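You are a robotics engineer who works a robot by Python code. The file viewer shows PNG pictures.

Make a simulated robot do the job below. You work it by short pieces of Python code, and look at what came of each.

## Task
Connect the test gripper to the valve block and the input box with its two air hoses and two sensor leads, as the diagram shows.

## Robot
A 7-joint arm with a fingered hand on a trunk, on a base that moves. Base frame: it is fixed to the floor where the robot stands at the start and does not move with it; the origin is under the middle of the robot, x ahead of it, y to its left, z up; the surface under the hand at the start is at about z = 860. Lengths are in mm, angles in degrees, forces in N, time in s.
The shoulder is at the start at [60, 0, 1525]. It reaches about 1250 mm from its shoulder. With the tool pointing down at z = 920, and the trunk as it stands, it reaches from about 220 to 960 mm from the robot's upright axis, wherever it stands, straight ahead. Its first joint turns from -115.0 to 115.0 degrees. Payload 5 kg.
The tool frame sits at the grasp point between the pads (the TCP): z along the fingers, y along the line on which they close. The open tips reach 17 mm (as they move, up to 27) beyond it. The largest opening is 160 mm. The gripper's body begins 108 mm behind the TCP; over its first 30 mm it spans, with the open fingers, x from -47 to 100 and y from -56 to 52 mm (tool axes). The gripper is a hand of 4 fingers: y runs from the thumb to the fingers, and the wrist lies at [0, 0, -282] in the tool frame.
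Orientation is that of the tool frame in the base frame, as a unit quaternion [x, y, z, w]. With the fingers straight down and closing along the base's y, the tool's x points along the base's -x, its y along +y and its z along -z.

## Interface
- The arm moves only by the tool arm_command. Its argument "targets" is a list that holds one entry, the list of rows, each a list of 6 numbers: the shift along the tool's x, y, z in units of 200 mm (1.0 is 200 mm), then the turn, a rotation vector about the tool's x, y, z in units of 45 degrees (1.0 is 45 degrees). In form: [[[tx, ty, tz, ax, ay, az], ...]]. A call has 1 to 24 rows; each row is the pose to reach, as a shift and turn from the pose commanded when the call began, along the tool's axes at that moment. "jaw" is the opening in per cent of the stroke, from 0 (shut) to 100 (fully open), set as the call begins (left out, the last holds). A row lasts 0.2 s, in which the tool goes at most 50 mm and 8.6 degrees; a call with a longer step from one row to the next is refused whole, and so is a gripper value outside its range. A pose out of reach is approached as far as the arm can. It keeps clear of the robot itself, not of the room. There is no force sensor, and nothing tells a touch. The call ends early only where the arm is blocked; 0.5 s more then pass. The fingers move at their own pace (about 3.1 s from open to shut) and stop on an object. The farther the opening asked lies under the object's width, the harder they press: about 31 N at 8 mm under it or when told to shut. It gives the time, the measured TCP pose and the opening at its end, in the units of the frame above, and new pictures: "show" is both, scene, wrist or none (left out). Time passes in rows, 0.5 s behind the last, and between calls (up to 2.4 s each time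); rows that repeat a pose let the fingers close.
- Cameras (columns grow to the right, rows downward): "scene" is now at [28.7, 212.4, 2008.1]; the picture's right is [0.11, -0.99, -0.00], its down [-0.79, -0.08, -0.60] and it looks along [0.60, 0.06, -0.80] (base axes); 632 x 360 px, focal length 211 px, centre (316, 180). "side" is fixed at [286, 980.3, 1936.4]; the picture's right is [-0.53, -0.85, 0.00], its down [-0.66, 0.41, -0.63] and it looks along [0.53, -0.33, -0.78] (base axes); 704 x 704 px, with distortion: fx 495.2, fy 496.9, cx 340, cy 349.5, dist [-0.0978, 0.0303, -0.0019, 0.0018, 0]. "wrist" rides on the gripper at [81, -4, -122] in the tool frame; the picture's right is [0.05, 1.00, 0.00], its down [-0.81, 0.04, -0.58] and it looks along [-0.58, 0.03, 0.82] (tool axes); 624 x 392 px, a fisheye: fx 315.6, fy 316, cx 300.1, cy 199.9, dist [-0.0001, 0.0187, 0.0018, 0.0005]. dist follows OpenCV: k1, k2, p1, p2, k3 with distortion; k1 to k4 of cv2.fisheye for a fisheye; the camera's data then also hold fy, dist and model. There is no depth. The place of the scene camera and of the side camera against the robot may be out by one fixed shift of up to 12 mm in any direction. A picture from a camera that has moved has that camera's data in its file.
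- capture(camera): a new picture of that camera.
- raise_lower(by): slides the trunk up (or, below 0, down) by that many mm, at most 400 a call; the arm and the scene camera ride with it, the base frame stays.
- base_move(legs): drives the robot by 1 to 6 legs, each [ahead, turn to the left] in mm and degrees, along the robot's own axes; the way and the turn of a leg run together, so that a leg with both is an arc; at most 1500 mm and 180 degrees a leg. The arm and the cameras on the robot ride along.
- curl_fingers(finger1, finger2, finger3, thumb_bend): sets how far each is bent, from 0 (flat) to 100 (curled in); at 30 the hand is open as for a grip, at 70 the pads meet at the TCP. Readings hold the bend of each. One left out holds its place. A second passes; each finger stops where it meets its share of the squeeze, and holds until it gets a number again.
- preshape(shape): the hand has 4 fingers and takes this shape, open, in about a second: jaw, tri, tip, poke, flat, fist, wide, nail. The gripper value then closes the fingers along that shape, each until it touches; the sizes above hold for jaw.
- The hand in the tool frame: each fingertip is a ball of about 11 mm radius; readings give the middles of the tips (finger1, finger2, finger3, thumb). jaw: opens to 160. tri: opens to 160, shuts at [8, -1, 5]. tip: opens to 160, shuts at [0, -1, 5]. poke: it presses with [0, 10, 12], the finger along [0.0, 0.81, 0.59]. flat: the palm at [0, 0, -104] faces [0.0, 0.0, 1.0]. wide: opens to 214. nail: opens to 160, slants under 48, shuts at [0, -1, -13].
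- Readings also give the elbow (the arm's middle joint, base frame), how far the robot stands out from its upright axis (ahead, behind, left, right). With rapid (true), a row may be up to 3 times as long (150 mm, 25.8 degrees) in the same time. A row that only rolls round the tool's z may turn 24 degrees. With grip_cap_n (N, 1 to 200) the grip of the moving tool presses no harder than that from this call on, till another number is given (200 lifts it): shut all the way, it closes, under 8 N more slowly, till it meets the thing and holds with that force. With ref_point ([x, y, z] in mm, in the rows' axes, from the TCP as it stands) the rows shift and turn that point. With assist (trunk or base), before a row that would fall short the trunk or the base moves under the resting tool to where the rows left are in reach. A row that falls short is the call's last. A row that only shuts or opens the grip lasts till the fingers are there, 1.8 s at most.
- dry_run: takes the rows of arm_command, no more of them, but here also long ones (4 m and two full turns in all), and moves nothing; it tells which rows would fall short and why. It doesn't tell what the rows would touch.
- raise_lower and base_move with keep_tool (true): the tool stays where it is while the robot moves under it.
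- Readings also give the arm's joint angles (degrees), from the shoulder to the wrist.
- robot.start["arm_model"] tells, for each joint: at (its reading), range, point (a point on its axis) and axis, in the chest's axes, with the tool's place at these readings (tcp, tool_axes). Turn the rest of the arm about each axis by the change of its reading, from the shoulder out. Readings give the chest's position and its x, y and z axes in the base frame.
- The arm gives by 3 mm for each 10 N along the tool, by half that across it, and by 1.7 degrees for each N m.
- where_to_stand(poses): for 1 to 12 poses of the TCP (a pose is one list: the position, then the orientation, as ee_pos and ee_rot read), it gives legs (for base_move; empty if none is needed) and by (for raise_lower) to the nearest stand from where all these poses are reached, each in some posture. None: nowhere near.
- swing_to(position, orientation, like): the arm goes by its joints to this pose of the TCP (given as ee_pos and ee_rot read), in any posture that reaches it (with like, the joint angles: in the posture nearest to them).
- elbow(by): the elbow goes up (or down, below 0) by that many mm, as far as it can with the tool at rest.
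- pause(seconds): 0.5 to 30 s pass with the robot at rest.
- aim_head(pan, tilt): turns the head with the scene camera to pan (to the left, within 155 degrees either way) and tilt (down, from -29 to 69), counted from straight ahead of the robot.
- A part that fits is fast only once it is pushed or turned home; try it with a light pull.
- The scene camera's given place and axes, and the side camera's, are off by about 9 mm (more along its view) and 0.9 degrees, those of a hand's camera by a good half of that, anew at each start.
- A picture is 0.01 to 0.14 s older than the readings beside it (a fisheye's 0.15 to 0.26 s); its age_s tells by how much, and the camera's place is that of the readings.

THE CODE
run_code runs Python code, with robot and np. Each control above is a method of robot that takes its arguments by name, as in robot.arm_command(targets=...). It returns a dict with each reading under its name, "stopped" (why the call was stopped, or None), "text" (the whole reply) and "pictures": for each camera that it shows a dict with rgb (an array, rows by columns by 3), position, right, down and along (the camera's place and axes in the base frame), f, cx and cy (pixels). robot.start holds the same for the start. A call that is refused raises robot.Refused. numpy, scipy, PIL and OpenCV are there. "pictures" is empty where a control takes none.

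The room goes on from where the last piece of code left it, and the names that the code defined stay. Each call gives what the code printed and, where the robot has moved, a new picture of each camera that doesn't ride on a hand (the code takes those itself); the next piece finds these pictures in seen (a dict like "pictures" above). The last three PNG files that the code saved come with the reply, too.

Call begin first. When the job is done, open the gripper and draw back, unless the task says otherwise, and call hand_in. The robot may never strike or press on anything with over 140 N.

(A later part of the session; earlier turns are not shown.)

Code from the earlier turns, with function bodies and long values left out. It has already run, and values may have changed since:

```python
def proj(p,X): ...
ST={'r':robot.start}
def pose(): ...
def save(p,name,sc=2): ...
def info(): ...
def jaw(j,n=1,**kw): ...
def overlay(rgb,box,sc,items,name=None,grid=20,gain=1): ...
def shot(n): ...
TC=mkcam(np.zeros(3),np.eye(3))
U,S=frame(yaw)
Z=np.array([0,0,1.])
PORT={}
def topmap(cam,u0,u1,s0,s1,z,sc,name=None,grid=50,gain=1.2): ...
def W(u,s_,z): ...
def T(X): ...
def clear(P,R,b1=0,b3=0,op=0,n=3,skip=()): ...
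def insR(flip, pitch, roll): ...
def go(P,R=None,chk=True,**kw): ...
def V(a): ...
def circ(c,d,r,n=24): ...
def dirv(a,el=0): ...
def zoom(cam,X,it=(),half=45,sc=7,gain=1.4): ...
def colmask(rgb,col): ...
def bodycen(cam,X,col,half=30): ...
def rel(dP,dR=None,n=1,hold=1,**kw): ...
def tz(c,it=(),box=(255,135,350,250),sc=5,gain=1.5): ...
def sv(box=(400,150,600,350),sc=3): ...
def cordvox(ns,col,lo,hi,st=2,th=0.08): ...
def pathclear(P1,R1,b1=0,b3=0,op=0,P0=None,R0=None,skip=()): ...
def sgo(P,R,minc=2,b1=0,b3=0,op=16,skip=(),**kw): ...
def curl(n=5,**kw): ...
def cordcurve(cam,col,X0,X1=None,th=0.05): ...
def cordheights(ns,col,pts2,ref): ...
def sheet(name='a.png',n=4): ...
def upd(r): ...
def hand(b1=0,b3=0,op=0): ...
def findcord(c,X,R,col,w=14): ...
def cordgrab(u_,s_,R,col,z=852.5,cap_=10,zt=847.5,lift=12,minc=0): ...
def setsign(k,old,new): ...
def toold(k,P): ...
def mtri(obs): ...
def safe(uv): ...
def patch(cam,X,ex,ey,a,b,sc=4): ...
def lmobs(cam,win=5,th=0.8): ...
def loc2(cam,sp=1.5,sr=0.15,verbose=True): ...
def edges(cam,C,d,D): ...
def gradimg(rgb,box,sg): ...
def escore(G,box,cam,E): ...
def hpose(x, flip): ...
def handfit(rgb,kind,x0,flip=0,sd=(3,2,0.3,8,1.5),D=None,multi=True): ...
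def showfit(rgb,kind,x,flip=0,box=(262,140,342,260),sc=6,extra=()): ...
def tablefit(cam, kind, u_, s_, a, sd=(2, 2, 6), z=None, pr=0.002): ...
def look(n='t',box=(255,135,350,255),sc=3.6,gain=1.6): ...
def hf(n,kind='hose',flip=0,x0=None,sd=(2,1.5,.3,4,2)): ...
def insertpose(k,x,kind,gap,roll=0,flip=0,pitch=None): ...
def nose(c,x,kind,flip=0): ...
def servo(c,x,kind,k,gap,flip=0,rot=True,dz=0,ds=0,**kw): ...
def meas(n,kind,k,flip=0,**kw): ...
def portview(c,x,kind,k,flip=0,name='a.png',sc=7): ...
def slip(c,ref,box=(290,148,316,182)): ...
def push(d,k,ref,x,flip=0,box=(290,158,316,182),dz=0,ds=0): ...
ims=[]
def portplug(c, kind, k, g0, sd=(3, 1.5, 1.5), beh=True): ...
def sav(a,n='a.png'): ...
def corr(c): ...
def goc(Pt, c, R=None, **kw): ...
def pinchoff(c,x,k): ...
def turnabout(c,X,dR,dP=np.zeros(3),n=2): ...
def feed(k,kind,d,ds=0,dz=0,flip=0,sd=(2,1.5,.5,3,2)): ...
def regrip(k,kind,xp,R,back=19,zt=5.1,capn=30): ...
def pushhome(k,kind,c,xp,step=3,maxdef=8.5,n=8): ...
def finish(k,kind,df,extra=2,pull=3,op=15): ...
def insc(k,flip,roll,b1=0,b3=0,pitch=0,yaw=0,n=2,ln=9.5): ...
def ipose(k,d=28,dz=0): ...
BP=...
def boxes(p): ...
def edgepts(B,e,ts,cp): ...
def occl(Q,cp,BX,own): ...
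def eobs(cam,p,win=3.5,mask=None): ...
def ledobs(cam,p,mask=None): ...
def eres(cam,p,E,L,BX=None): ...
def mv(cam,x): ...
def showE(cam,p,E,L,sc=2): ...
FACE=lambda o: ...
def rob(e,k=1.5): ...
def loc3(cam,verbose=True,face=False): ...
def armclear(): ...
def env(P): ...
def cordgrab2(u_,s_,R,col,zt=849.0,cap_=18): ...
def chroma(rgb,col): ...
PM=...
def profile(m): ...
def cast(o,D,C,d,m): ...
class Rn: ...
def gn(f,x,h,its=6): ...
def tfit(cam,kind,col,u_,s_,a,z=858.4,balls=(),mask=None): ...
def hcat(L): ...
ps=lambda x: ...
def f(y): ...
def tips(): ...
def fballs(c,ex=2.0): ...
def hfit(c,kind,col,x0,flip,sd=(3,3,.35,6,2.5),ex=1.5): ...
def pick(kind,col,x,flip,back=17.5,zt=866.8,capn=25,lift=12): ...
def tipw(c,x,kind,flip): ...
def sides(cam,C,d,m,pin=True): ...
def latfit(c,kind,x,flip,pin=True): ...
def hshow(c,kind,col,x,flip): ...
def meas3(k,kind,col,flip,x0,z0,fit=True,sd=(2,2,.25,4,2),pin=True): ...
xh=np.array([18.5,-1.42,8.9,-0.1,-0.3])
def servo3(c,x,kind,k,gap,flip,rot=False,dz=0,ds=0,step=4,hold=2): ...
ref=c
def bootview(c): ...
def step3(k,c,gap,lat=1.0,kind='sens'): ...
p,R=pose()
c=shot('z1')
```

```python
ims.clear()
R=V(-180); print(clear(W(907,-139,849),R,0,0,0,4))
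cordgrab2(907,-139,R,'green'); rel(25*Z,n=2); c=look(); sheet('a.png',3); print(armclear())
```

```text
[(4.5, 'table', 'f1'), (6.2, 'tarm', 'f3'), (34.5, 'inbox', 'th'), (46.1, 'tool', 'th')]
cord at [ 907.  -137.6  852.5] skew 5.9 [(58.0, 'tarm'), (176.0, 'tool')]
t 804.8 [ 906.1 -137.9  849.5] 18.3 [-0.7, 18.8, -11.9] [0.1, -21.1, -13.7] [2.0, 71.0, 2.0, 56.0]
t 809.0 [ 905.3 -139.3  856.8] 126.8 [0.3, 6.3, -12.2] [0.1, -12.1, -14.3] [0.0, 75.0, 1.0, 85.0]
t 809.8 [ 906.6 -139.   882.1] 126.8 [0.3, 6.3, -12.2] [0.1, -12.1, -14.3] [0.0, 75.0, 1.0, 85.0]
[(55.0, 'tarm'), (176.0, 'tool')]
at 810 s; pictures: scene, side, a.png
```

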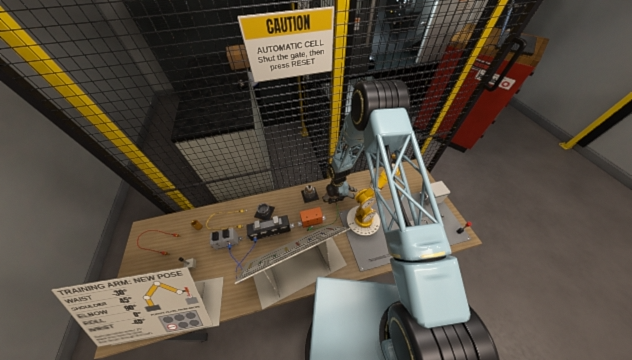

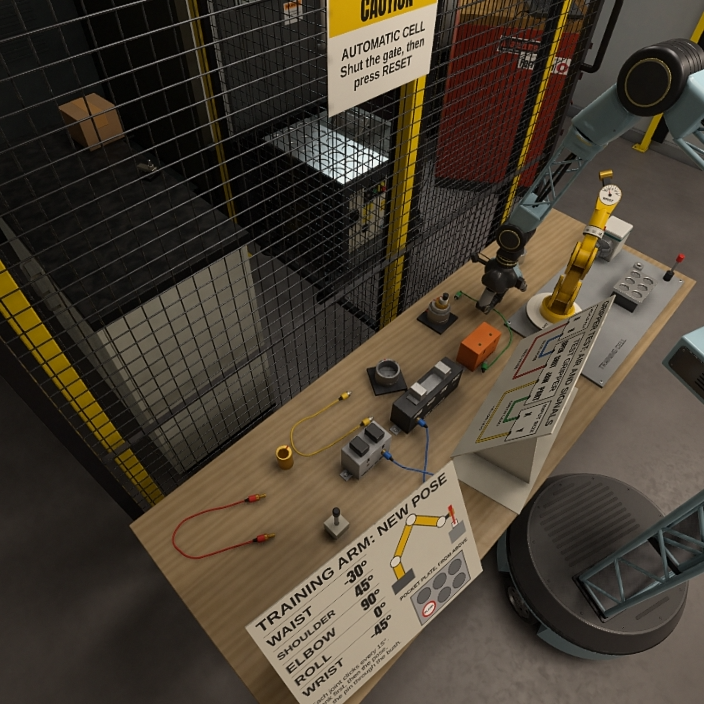

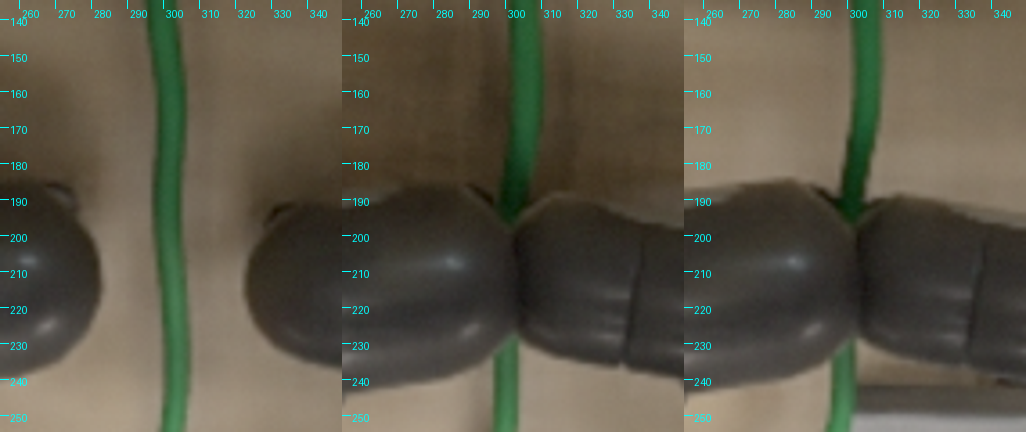

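```python
ims.clear(); kw=dict(op=0,minc=15,step=22)
sgo(W(920,-125,1000),R,**kw); sgo(W(880,-70,1080),R,**kw); sgo(W(820,0,1150),R,**kw); sgo(W(815,5,1200),R,**kw); sgo(W(815,5,1275),R,hold=2,**kw); print(armclear())
c=look(); save(c,'b.png',2); sav(sv((400,130,600,400),3))
```

```text
[(322.0, 'tarm'), (336.0, 'sign')]
t 819.3 [ 815.3    5.8 1274.5] 126.8 [0.3, 6.3, -12.2] [0.1, -12.1, -14.3] [0.0, 75.0, 1.0, 85.0]
at 820 s; pictures: scene, side, b.png, a.png
```

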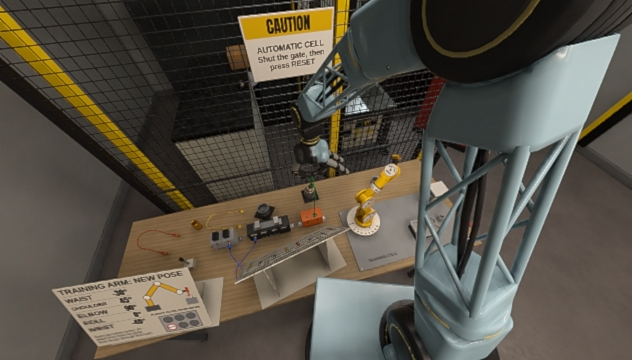

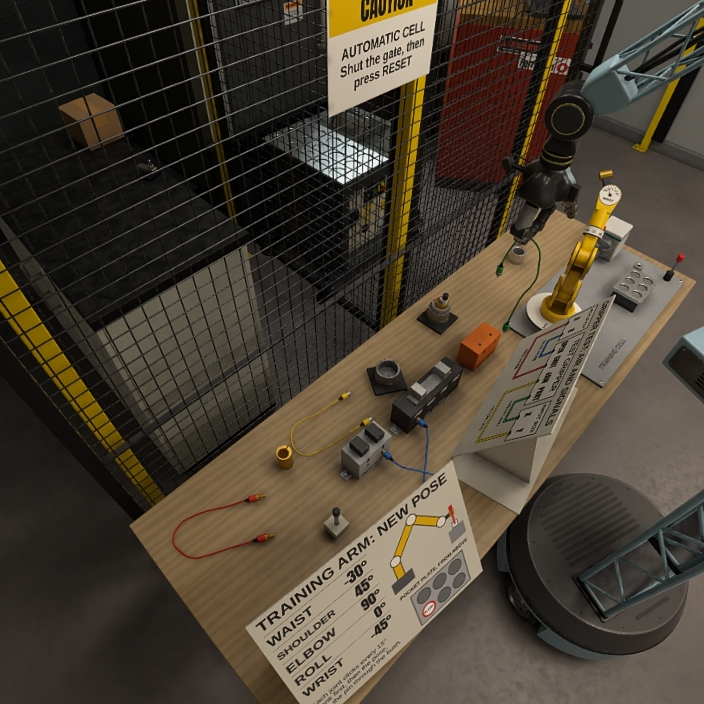

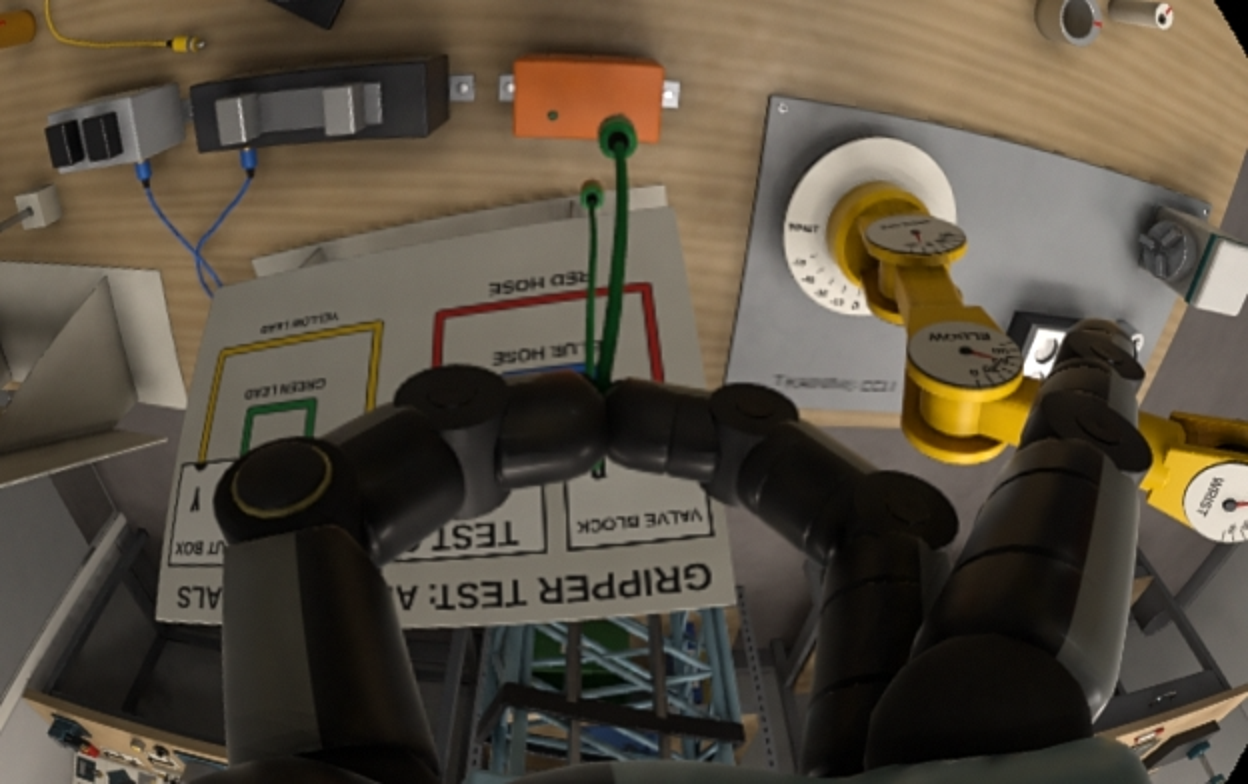

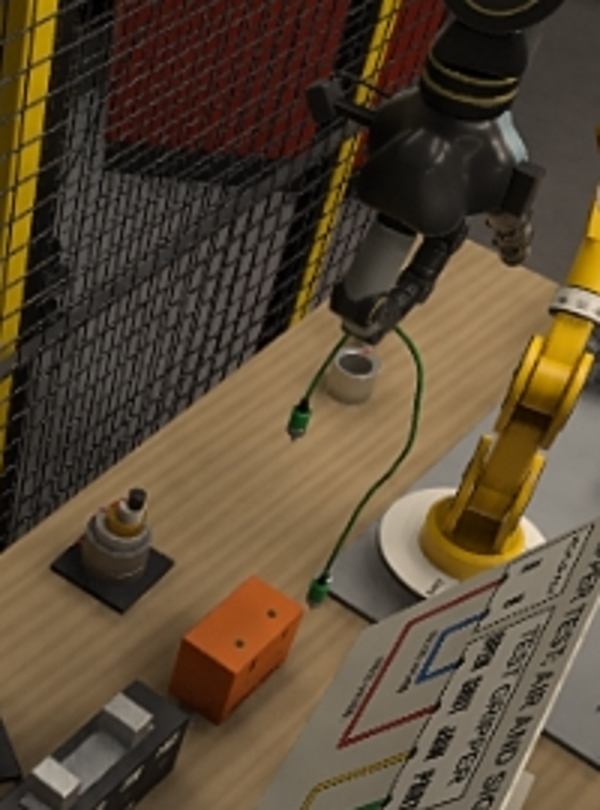

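```python
ims.clear(); kw=dict(op=0,minc=15)
sgo(W(900,-90,1290),R,step=20,**kw); sgo(W(960,-100,1250),R,step=15,**kw); sgo(W(960,-85,1180),R,step=12,hold=3,**kw)
for u_,s_,z in ((960,-100,1160),(960,-135,1130),(962,-165,1095)): sgo(W(u_,s_,z),R,step=12,**kw)
a1=sv((400,150,600,370),3)
for u_,s_,z in ((968,-140,1050),(972,-150,1025),(975,-185,995),(985,-230,955)): sgo(W(u_,s_,z),R,step=12,**kw); print(armclear())
c=look(); save(c,'b.png',2); sav(np.hstack([a1,sv((400,150,600,370),3)]))
```

```text
[(138.0, 'tarm'), (206.0, 'fence')]
[(123.0, 'tarm'), (204.0, 'fence')]
[(89.0, 'tarm'), (204.0, 'fence')]
[(54.0, 'tarm'), (188.0, 'fence')]
t 839.6 [ 985.9 -229.3  953.1] 126.9 [0.3, 6.3, -12.2] [0.1, -12.1, -14.3] [0.0, 75.0, 1.0, 85.0]
at 841 s; pictures: scene, side, b.png, a.png
```

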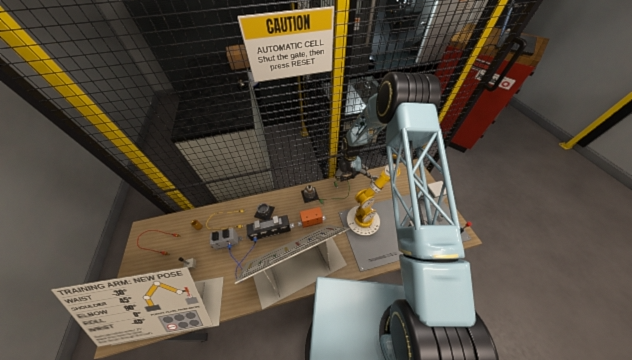

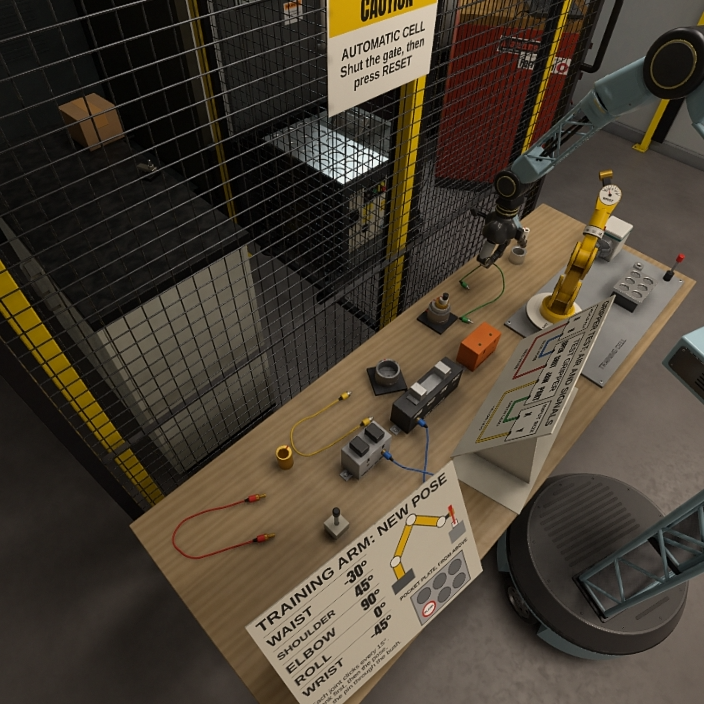

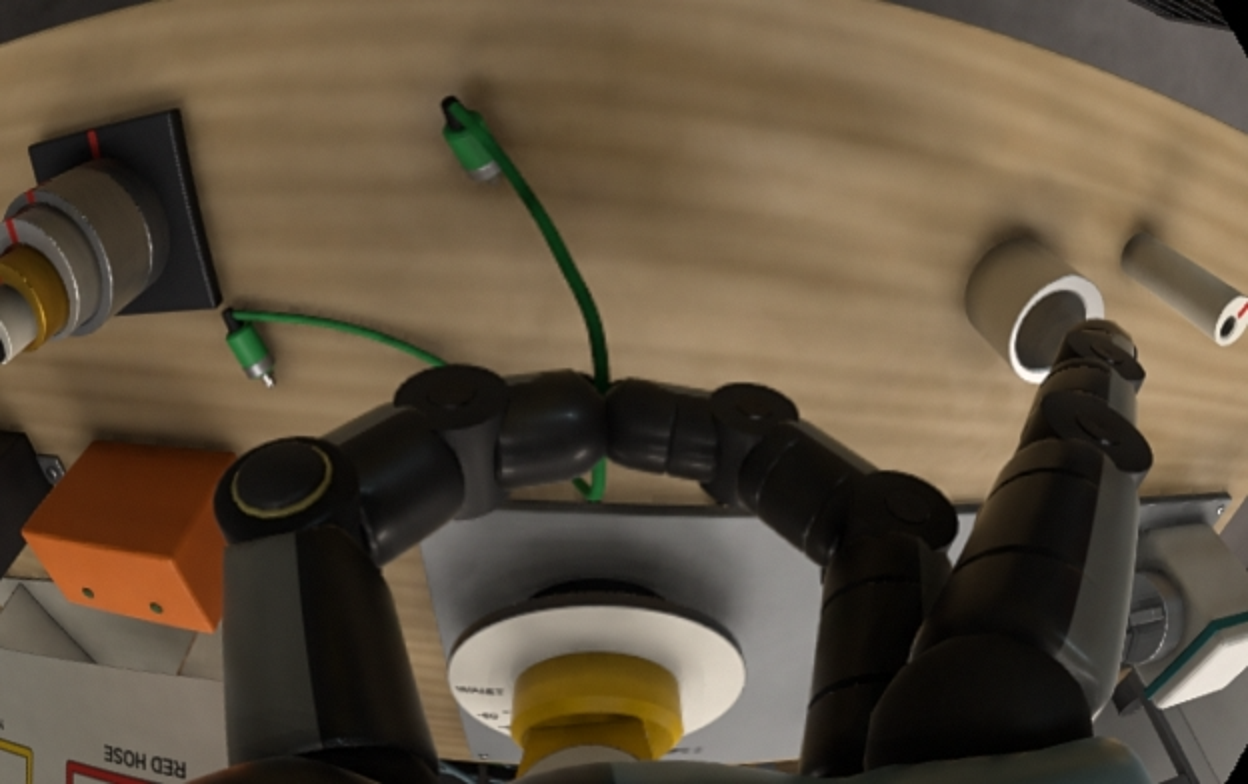

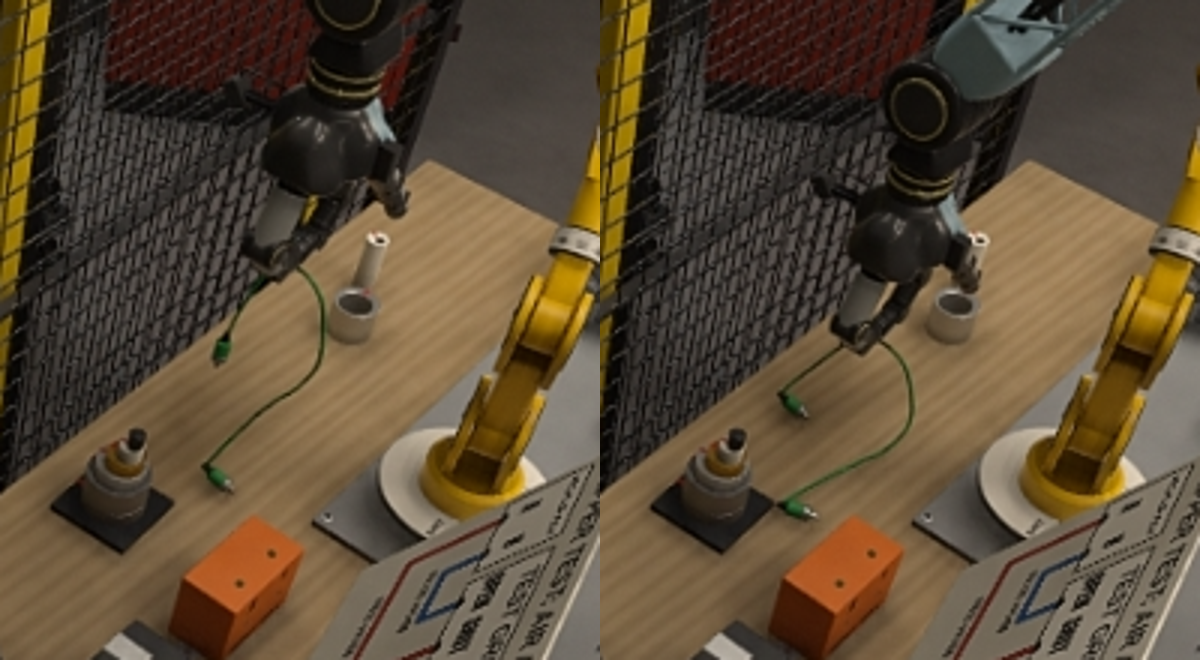

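```python
ims.clear(); kw=dict(op=0,minc=12,step=12)
sgo(W(1020,-270,935),R,**kw); print(armclear()); sgo(W(1030,-300,915),R,hold=1,**kw); print(armclear()); c=look(); save(c,'b.png',2); sav(sv((400,150,600,370),3))
```

```text
[(46.0, 'tarm'), (154.0, 'fence')]
[(31.0, 'tarm'), (145.0, 'fence')]
t 845.4 [1030.1 -299.2  915. ] 126.9 [0.3, 6.3, -12.2] [0.1, -12.1, -14.3] [0.0, 75.0, 1.0, 85.0]
at 846 s; pictures: scene, side, b.png, a.png
```

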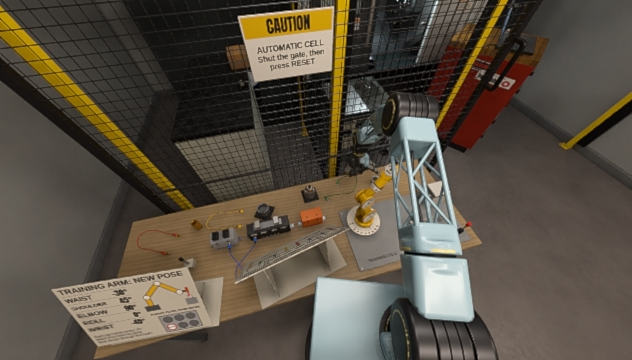

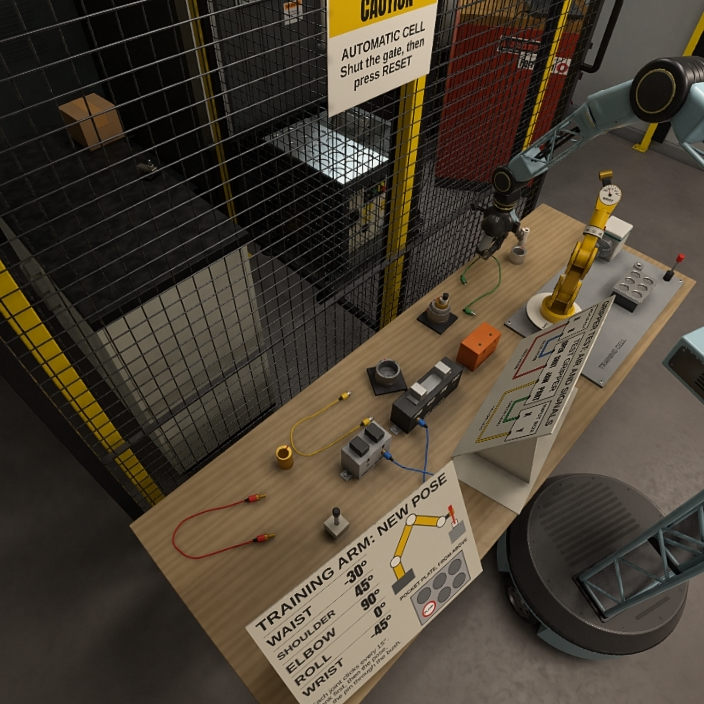

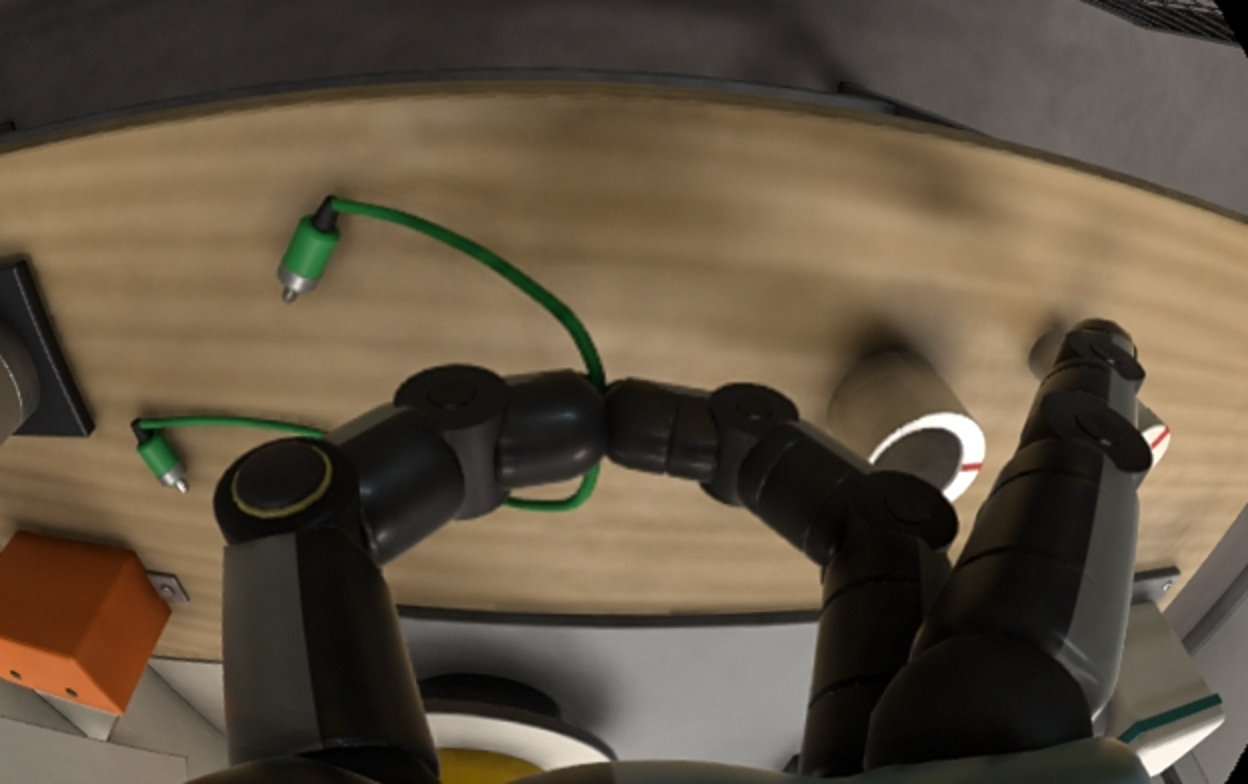

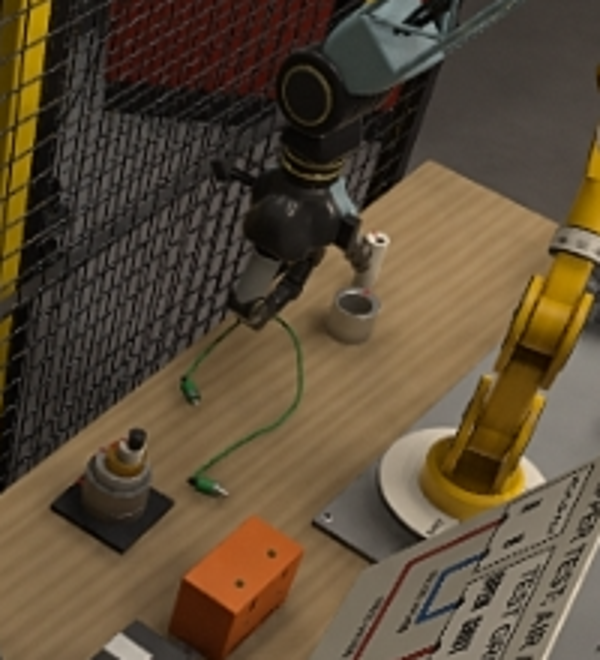

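```python
ims.clear()
sgo(W(1015,-285,908),R,op=0,minc=10,step=12); jaw(12,1); sgo(W(1005,-220,990),R,op=0,minc=10,step=25); print(armclear())
sgo(W(1000,-150,1020),V(-120),op=0,minc=10); upd(robot.preshape(shape='tip')); jaw(15,1)
sgo(W(1000,-150,1010),V(-60),op=8,minc=10,hold=2); c=shot('z2'); info(); save(c,'b.png',2); topmap(c,880,1110,-330,-20,858,3.5,'a.png',grid=20)
```

```text
[(84.0, 'tarm'), (170.0, 'fence')]
pos [1009.2, 70.5, 1009.5] rot [0.4, 0.916, 0.001, 0.001] w 24.5 J [5.9, 62.0, 32.5, 90.5, -45.8, 41.4, -1.9] elbow [739.2, -120.6, 1615.5] base [226.6, -25.0, -7.0] chest [229.6, -30.7, 1414.3]
at 859 s; pictures: scene, side, b.png, a.png
```

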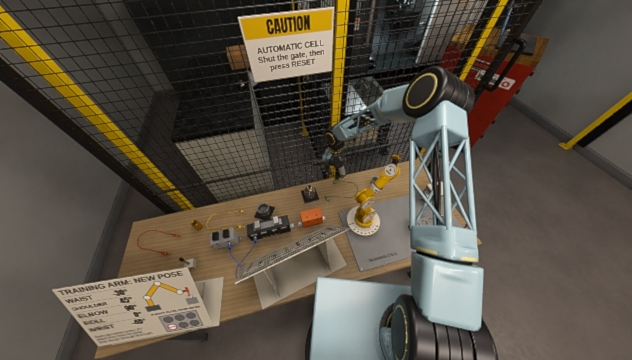

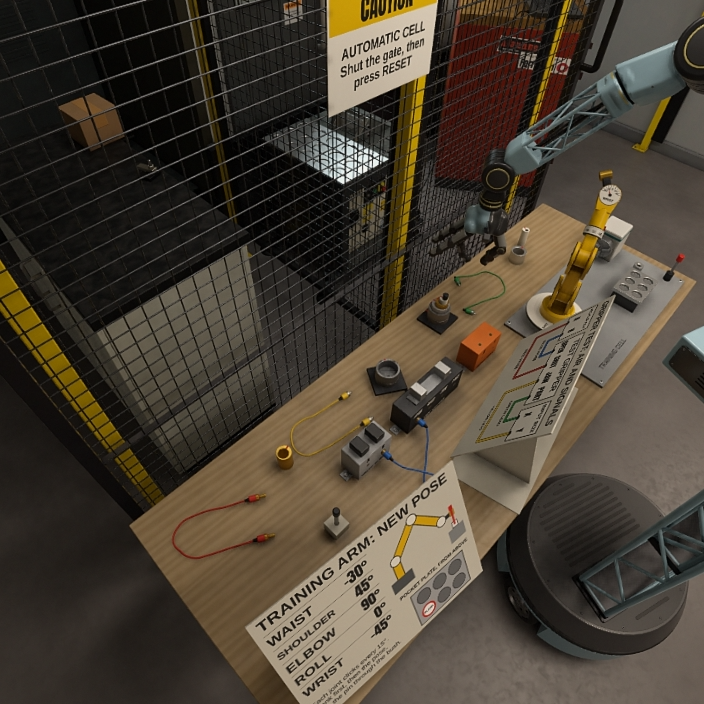

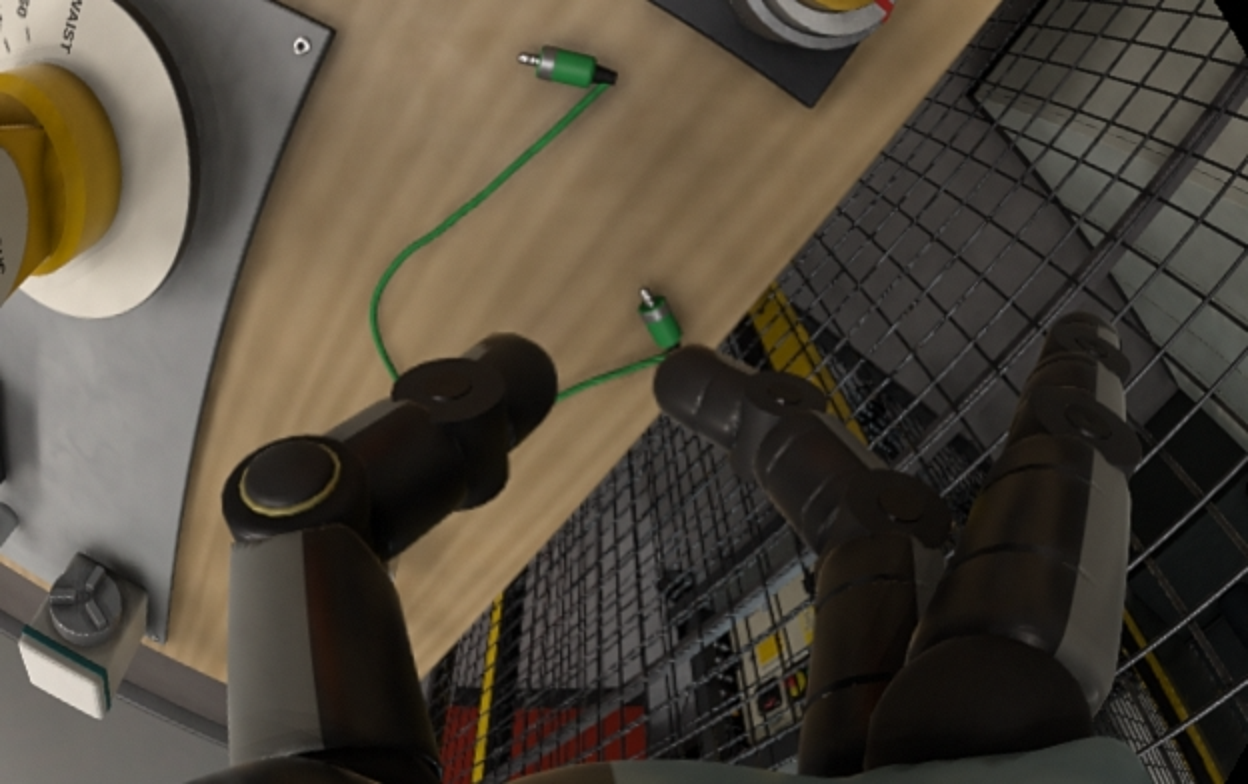

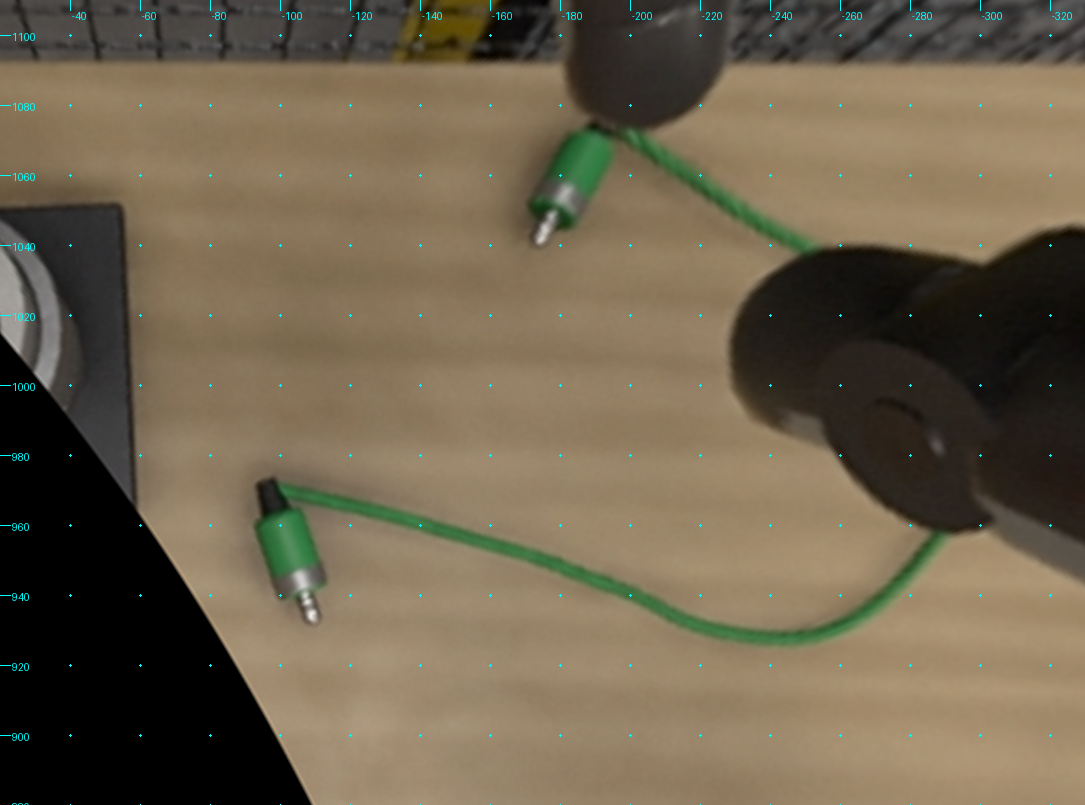

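```python
ims.clear()
x,im=tfit(c,'sens','green',1063,-186,155,balls=fballs(c)); print(clear(W(x[0],x[1],868),V(x[2]-180),0,0,8))
def pick(kind,col,x,flip,back=17,zt=867.3,capn=8,lift=12,yaw0=0):
    R=V(x[2]-180*flip+yaw0); Pk=lambda x:W(x[0],x[1],zt)-(back-14.5)*dirv(x[2])-R@np.array([0,-1,0])
    sgo(Pk(x)+28*Z,R,op=8,hold=2,minc=4); c=shot('pk'); x,im=tfit(c,kind,col,*x,balls=fballs(c)); print(armclear())
    R=V(x[2]-180*flip+yaw0); go(Pk(x),R,step=10,hold=2); look('pk0')
    jaw(0,1,grip_cap_n=capn); look('pk1'); upd(robot.curl_fingers(finger1=0,finger3=0)); rel(lift*Z,n=3); c=look('pk')
    xh,im=hfit(c,kind,col,[back,-1,10,0,0],flip,sd=(3,3,.5,6,2.5)); xh=latfit(c,kind,xh,flip) if flip else xh; return c,xh
sgo(W(1050,-180,960),V(x[2]-180),op=8,minc=10); c,xh=pick('sens','green',x,1); sheet('a.png',3); info()
```

```text
tfit [1060.93, -184.59, 150.37] 33.7
[(20.7, 'table', 'f2'), (38.9, 'tool', 'f1'), (90.2, 'fence', 'f3')]
tfit [1061.37, -183.46, 150.7] 66.3
[(19.0, 'tarm'), (112.0, 'fence')]
pk0 863.0 [1062.8 -184.2  869. ] 24.8 [0.5, 21.5, 6.1] [0.1, -24.3, 4.5] [2.0, 64.0, 2.0, 63.0]
pk1 863.7 [1063.6 -185.   869.1] 12.9 [0.2, 15.4, 6.0] [0.3, -19.9, 3.3] [2.0, 67.0, 2.0, 66.0]
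pk 866.3 [1063.7 -182.8  878.1] 121.4 [0.3, 15.2, 6.6] [0.6, -17.1, 5.5] [9.0, 67.0, 0.0, 69.0]
   hfit [18.1, 1.08, 9.7, -0.85, -0.1] 24.0
   lat [18.1, 0.4, 9.7, -3.34, -0.1] 0.55
pos [1078.6, 53.7, 878.4] rot [0.147, 0.989, 0.001, 0.001] w 121.4 J [6.4, 80.8, 36.4, 70.6, -54.6, 45.7, -35.7] elbow [778.5, -130.7, 1463.8] base [226.6, -25.0, -7.0] chest [230.0, -29.5, 1417.6]
at 866 s; pictures: scene, side, a.png
```

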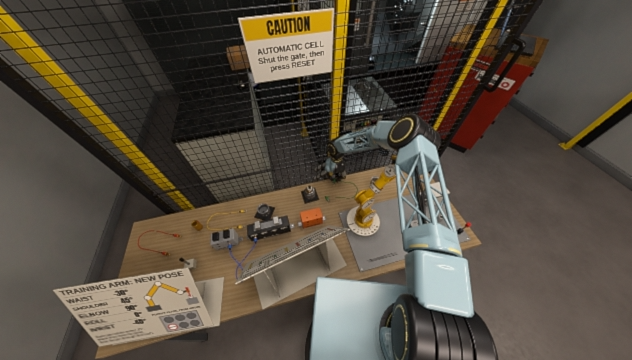

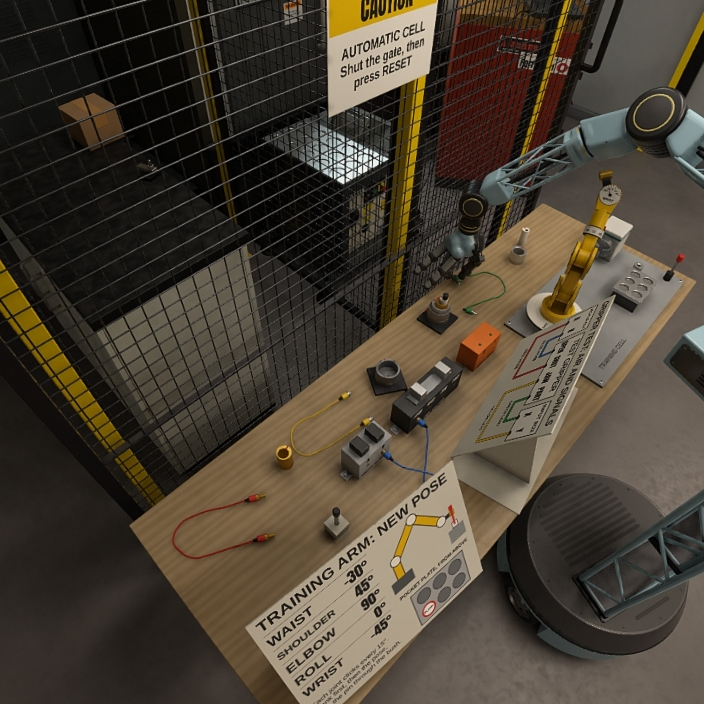

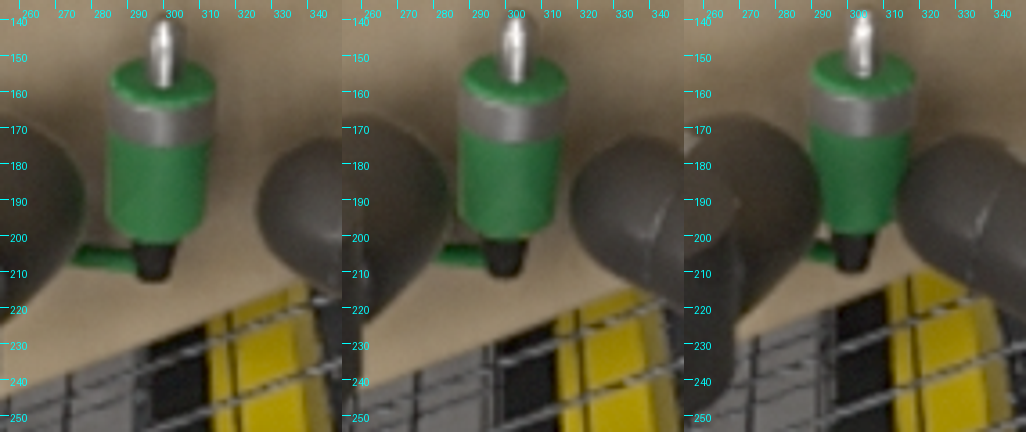

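```python
ims.clear()
upd(robot.curl_fingers(finger1=0,finger3=0)); rel(20*Z+8*S,n=3); c=look('pk'); x1,im=hfit(c,'sens','green',xh,1,sd=(3,3,3,6,2.5)); print(armclear()); sheet('a.png',1)
def ridge(roll,u_=838): 
    n=np.sin(np.radians(roll))*S+np.cos(np.radians(roll))*Z; return W(u_,BP['is1']-BP['ir'],BP['iz']-BP['ir'])+(BP['ir']+7.55)*n,n
Xr,nr=ridge(30); Rr=insR(1,0,30)
for zt in (18,10,4,2): print(zt,clear(Xr-Rr@np.array([0,0,zt]),Rr,0,0,0,3))
```

```text
pk 868.4 [1064.2 -175.7  899.3] 111.9 [0.3, 15.2, 6.6] [0.6, -17.1, 5.5] [16.0, 67.0, 0.0, 69.0]
   hfit [18.73, 1.1, 8.43, -1.16, -0.41] 31.5
[(26.0, 'tarm'), (111.0, 'fence')]
18 [(14.7, 'jaws', 'th'), (15.2, 'grip', 'th'), (16.6, 'inbox', 'f2')]
10 [(9.7, 'inbox', 'f2'), (10.7, 'grip', 'th'), (16.0, 'jaws', 'th')]
4 [(4.5, 'inbox', 'f2'), (7.0, 'grip', 'th'), (14.9, 'rail', 'th')]
2 [(2.8, 'inbox', 'f2'), (6.0, 'grip', 'th'), (14.6, 'rail', 'th')]
at 868 s; pictures: scene, side, a.png
```

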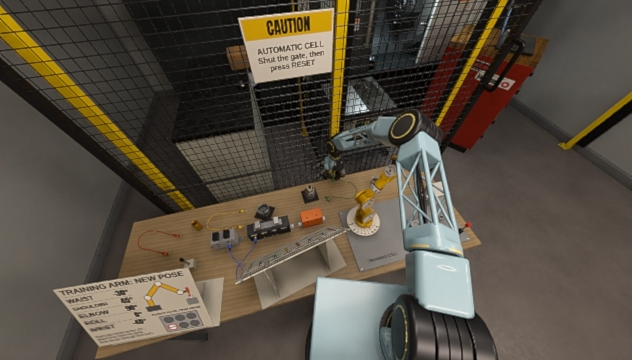

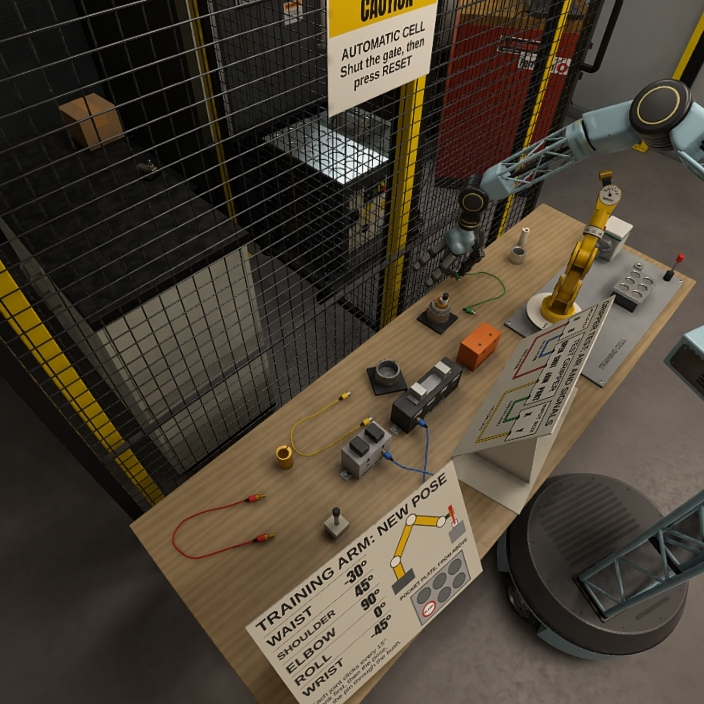

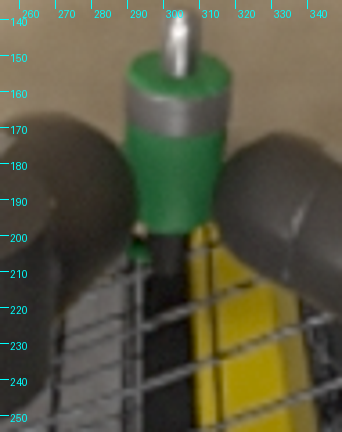

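```python
ims.clear(); print(ST['r']['text'])
go(W(1050,-160,990),pose()[1],step=30); print(ST['r']['bend'],armclear())
upd(robot.curl_fingers(finger1=0)); print(ST['r']['bend']); c=look('pk'); sheet('a.png',1); save(c,'b.png',2)
```

```text
time: 868.4
ee_pos: [1077.3, 60.8, 900.4]
ee_rot: [0.147, 0.989, 0.001, 0.001]
width: 111.9
shape: fingers
bend: [16.0, 67.0, 0.0, 69.0]
fingertips: [[29.6, 105.8, -0.2], [0.3, 15.2, 6.6], [-30.2, 125.8, -16.2], [0.6, -17.1, 5.5]]
joint angles: [6.2, 78.8, 36.6, 72.2, -54.0, 46.1, -35.0]
elbow: [777.0, -130.9, 1480.8]
joints allow a turn about the tool's z of: [270.0, -140.0]
trunk travel left (down, up): [-769.0, 221.0]
robot x, y, heading: [226.6, -25.0, -7.0]
stands out: [896.0, 310.0, 350.0, 350.0]
chest position: [230.1, -29.5, 1417.6]
chest axes: [[0.9917, -0.1287, -0.0002], [0.1287, 0.9917, -0.0001], [0.0002, 0.0001, 1.0]]
head pan, tilt: [6.0, 53.0]
[16.0, 67.0, 0.0, 69.0] [(79.0, 'tarm'), (127.0, 'fence')]
[15.0, 67.0, 0.0, 69.0]
pk 870.6 [1049.7 -162.   989. ] 113.7 [0.3, 15.2, 6.6] [0.6, -17.1, 5.5] [15.0, 67.0, 0.0, 69.0]
at 871 s; pictures: scene, side, a.png, b.png
```

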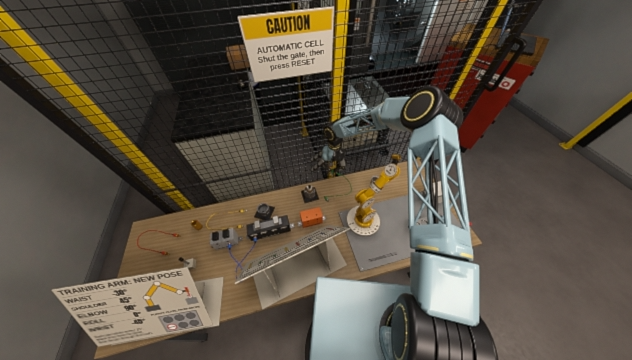

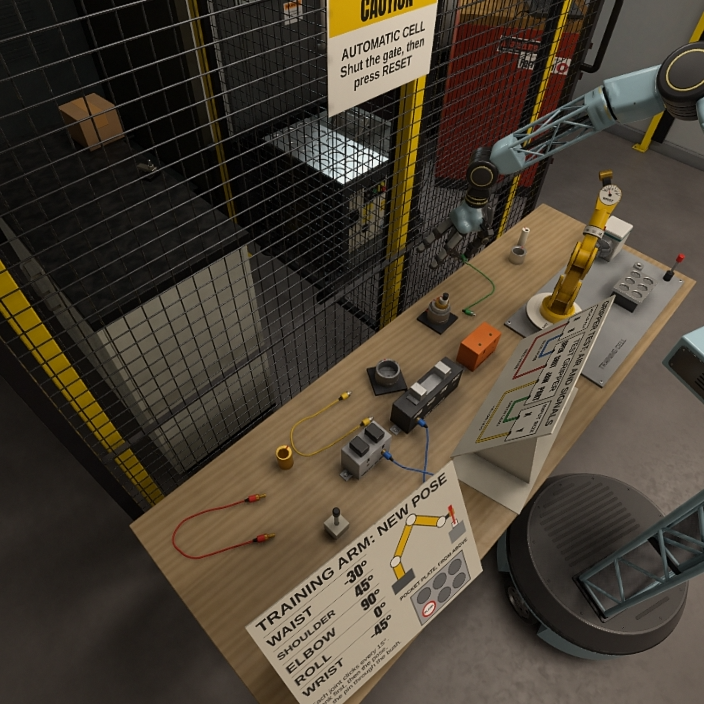

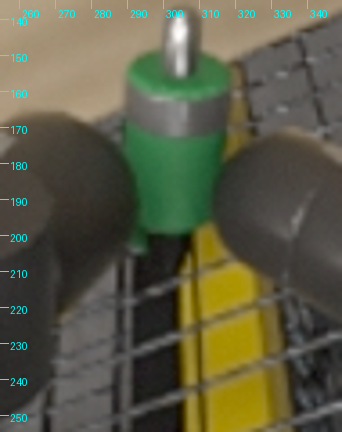

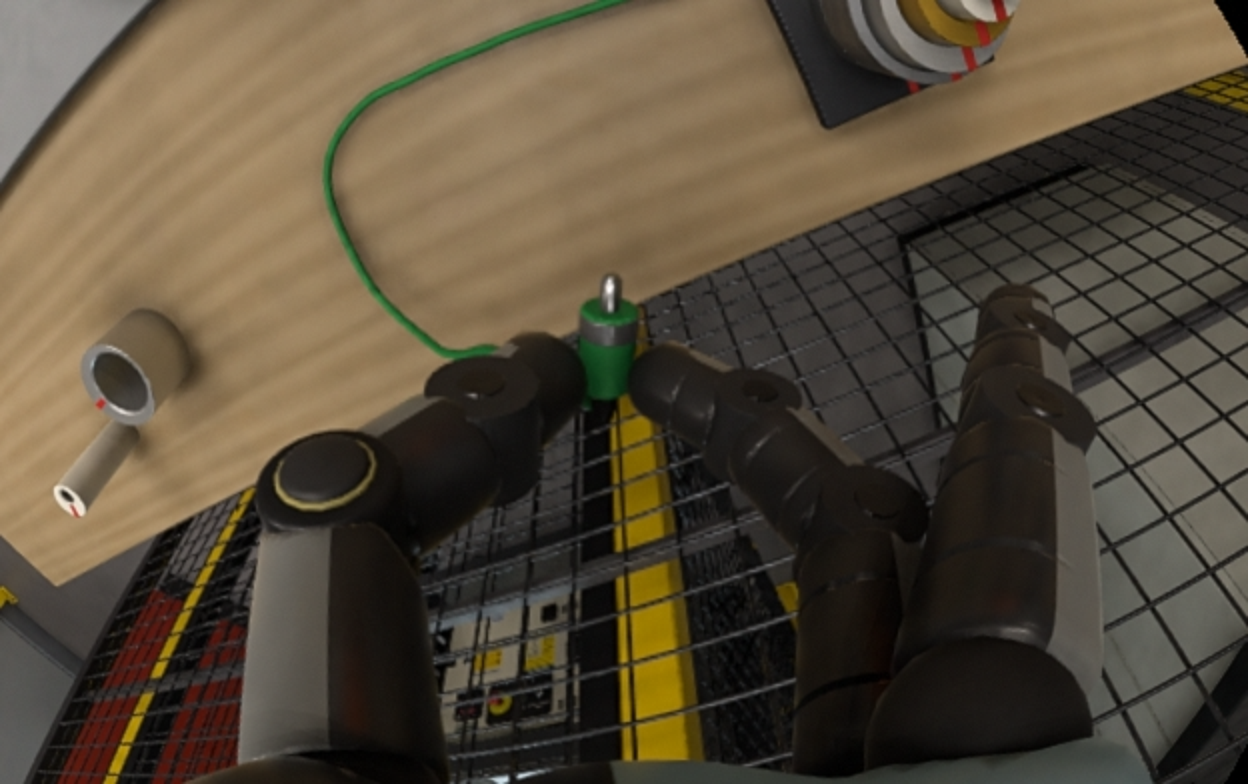

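```python
ims.clear(); kw=dict(op=0,b1=16,minc=8)
sgo(W(990,-150,1000),V(-100),step=30,**kw); sgo(W(915,-100,1010),V(-180),step=30,**kw); sgo(W(860,30,1020),insR(1,0,15),step=30,**kw)
sgo(Xr+30*nr-Rr@np.array([0,0.8,10]),Rr,step=25,hold=2,**kw)
def ridgeoff(c,x,roll):
    Xr,nr=ridge(roll); v=c['P']+c['R']@np.array([0,x[1],x[2]])-Xr; lt=np.cross(nr,U); return np.array([v@U,v@lt,v@nr]),lt
c,xh=meas3('X','sens','green',1,[18,.8,10,-1,0],10.); o,lt=ridgeoff(c,xh,30); print(o); save(c,'b.png',2); sav(hcat(ims))
```

```text
hfit [17.54, 1.76, 10.19, -1.72, -0.5] 17.5
   lat [17.54, 0.88, 10.19, -0.79, -0.5] 0.68
loc3 dP [ 0.7  0.1 -0.7] sd [0.14, 0.08, 0.14] dR [0.09, -0.01, -0.17] n 77 chi 0.45
   880.2 tip-port [54.71, 48.05, 70.91] dir [ 0.3 -1. ]
[ 0.3  0.6 30.8]
at 880 s; pictures: scene, side, b.png, a.png
```

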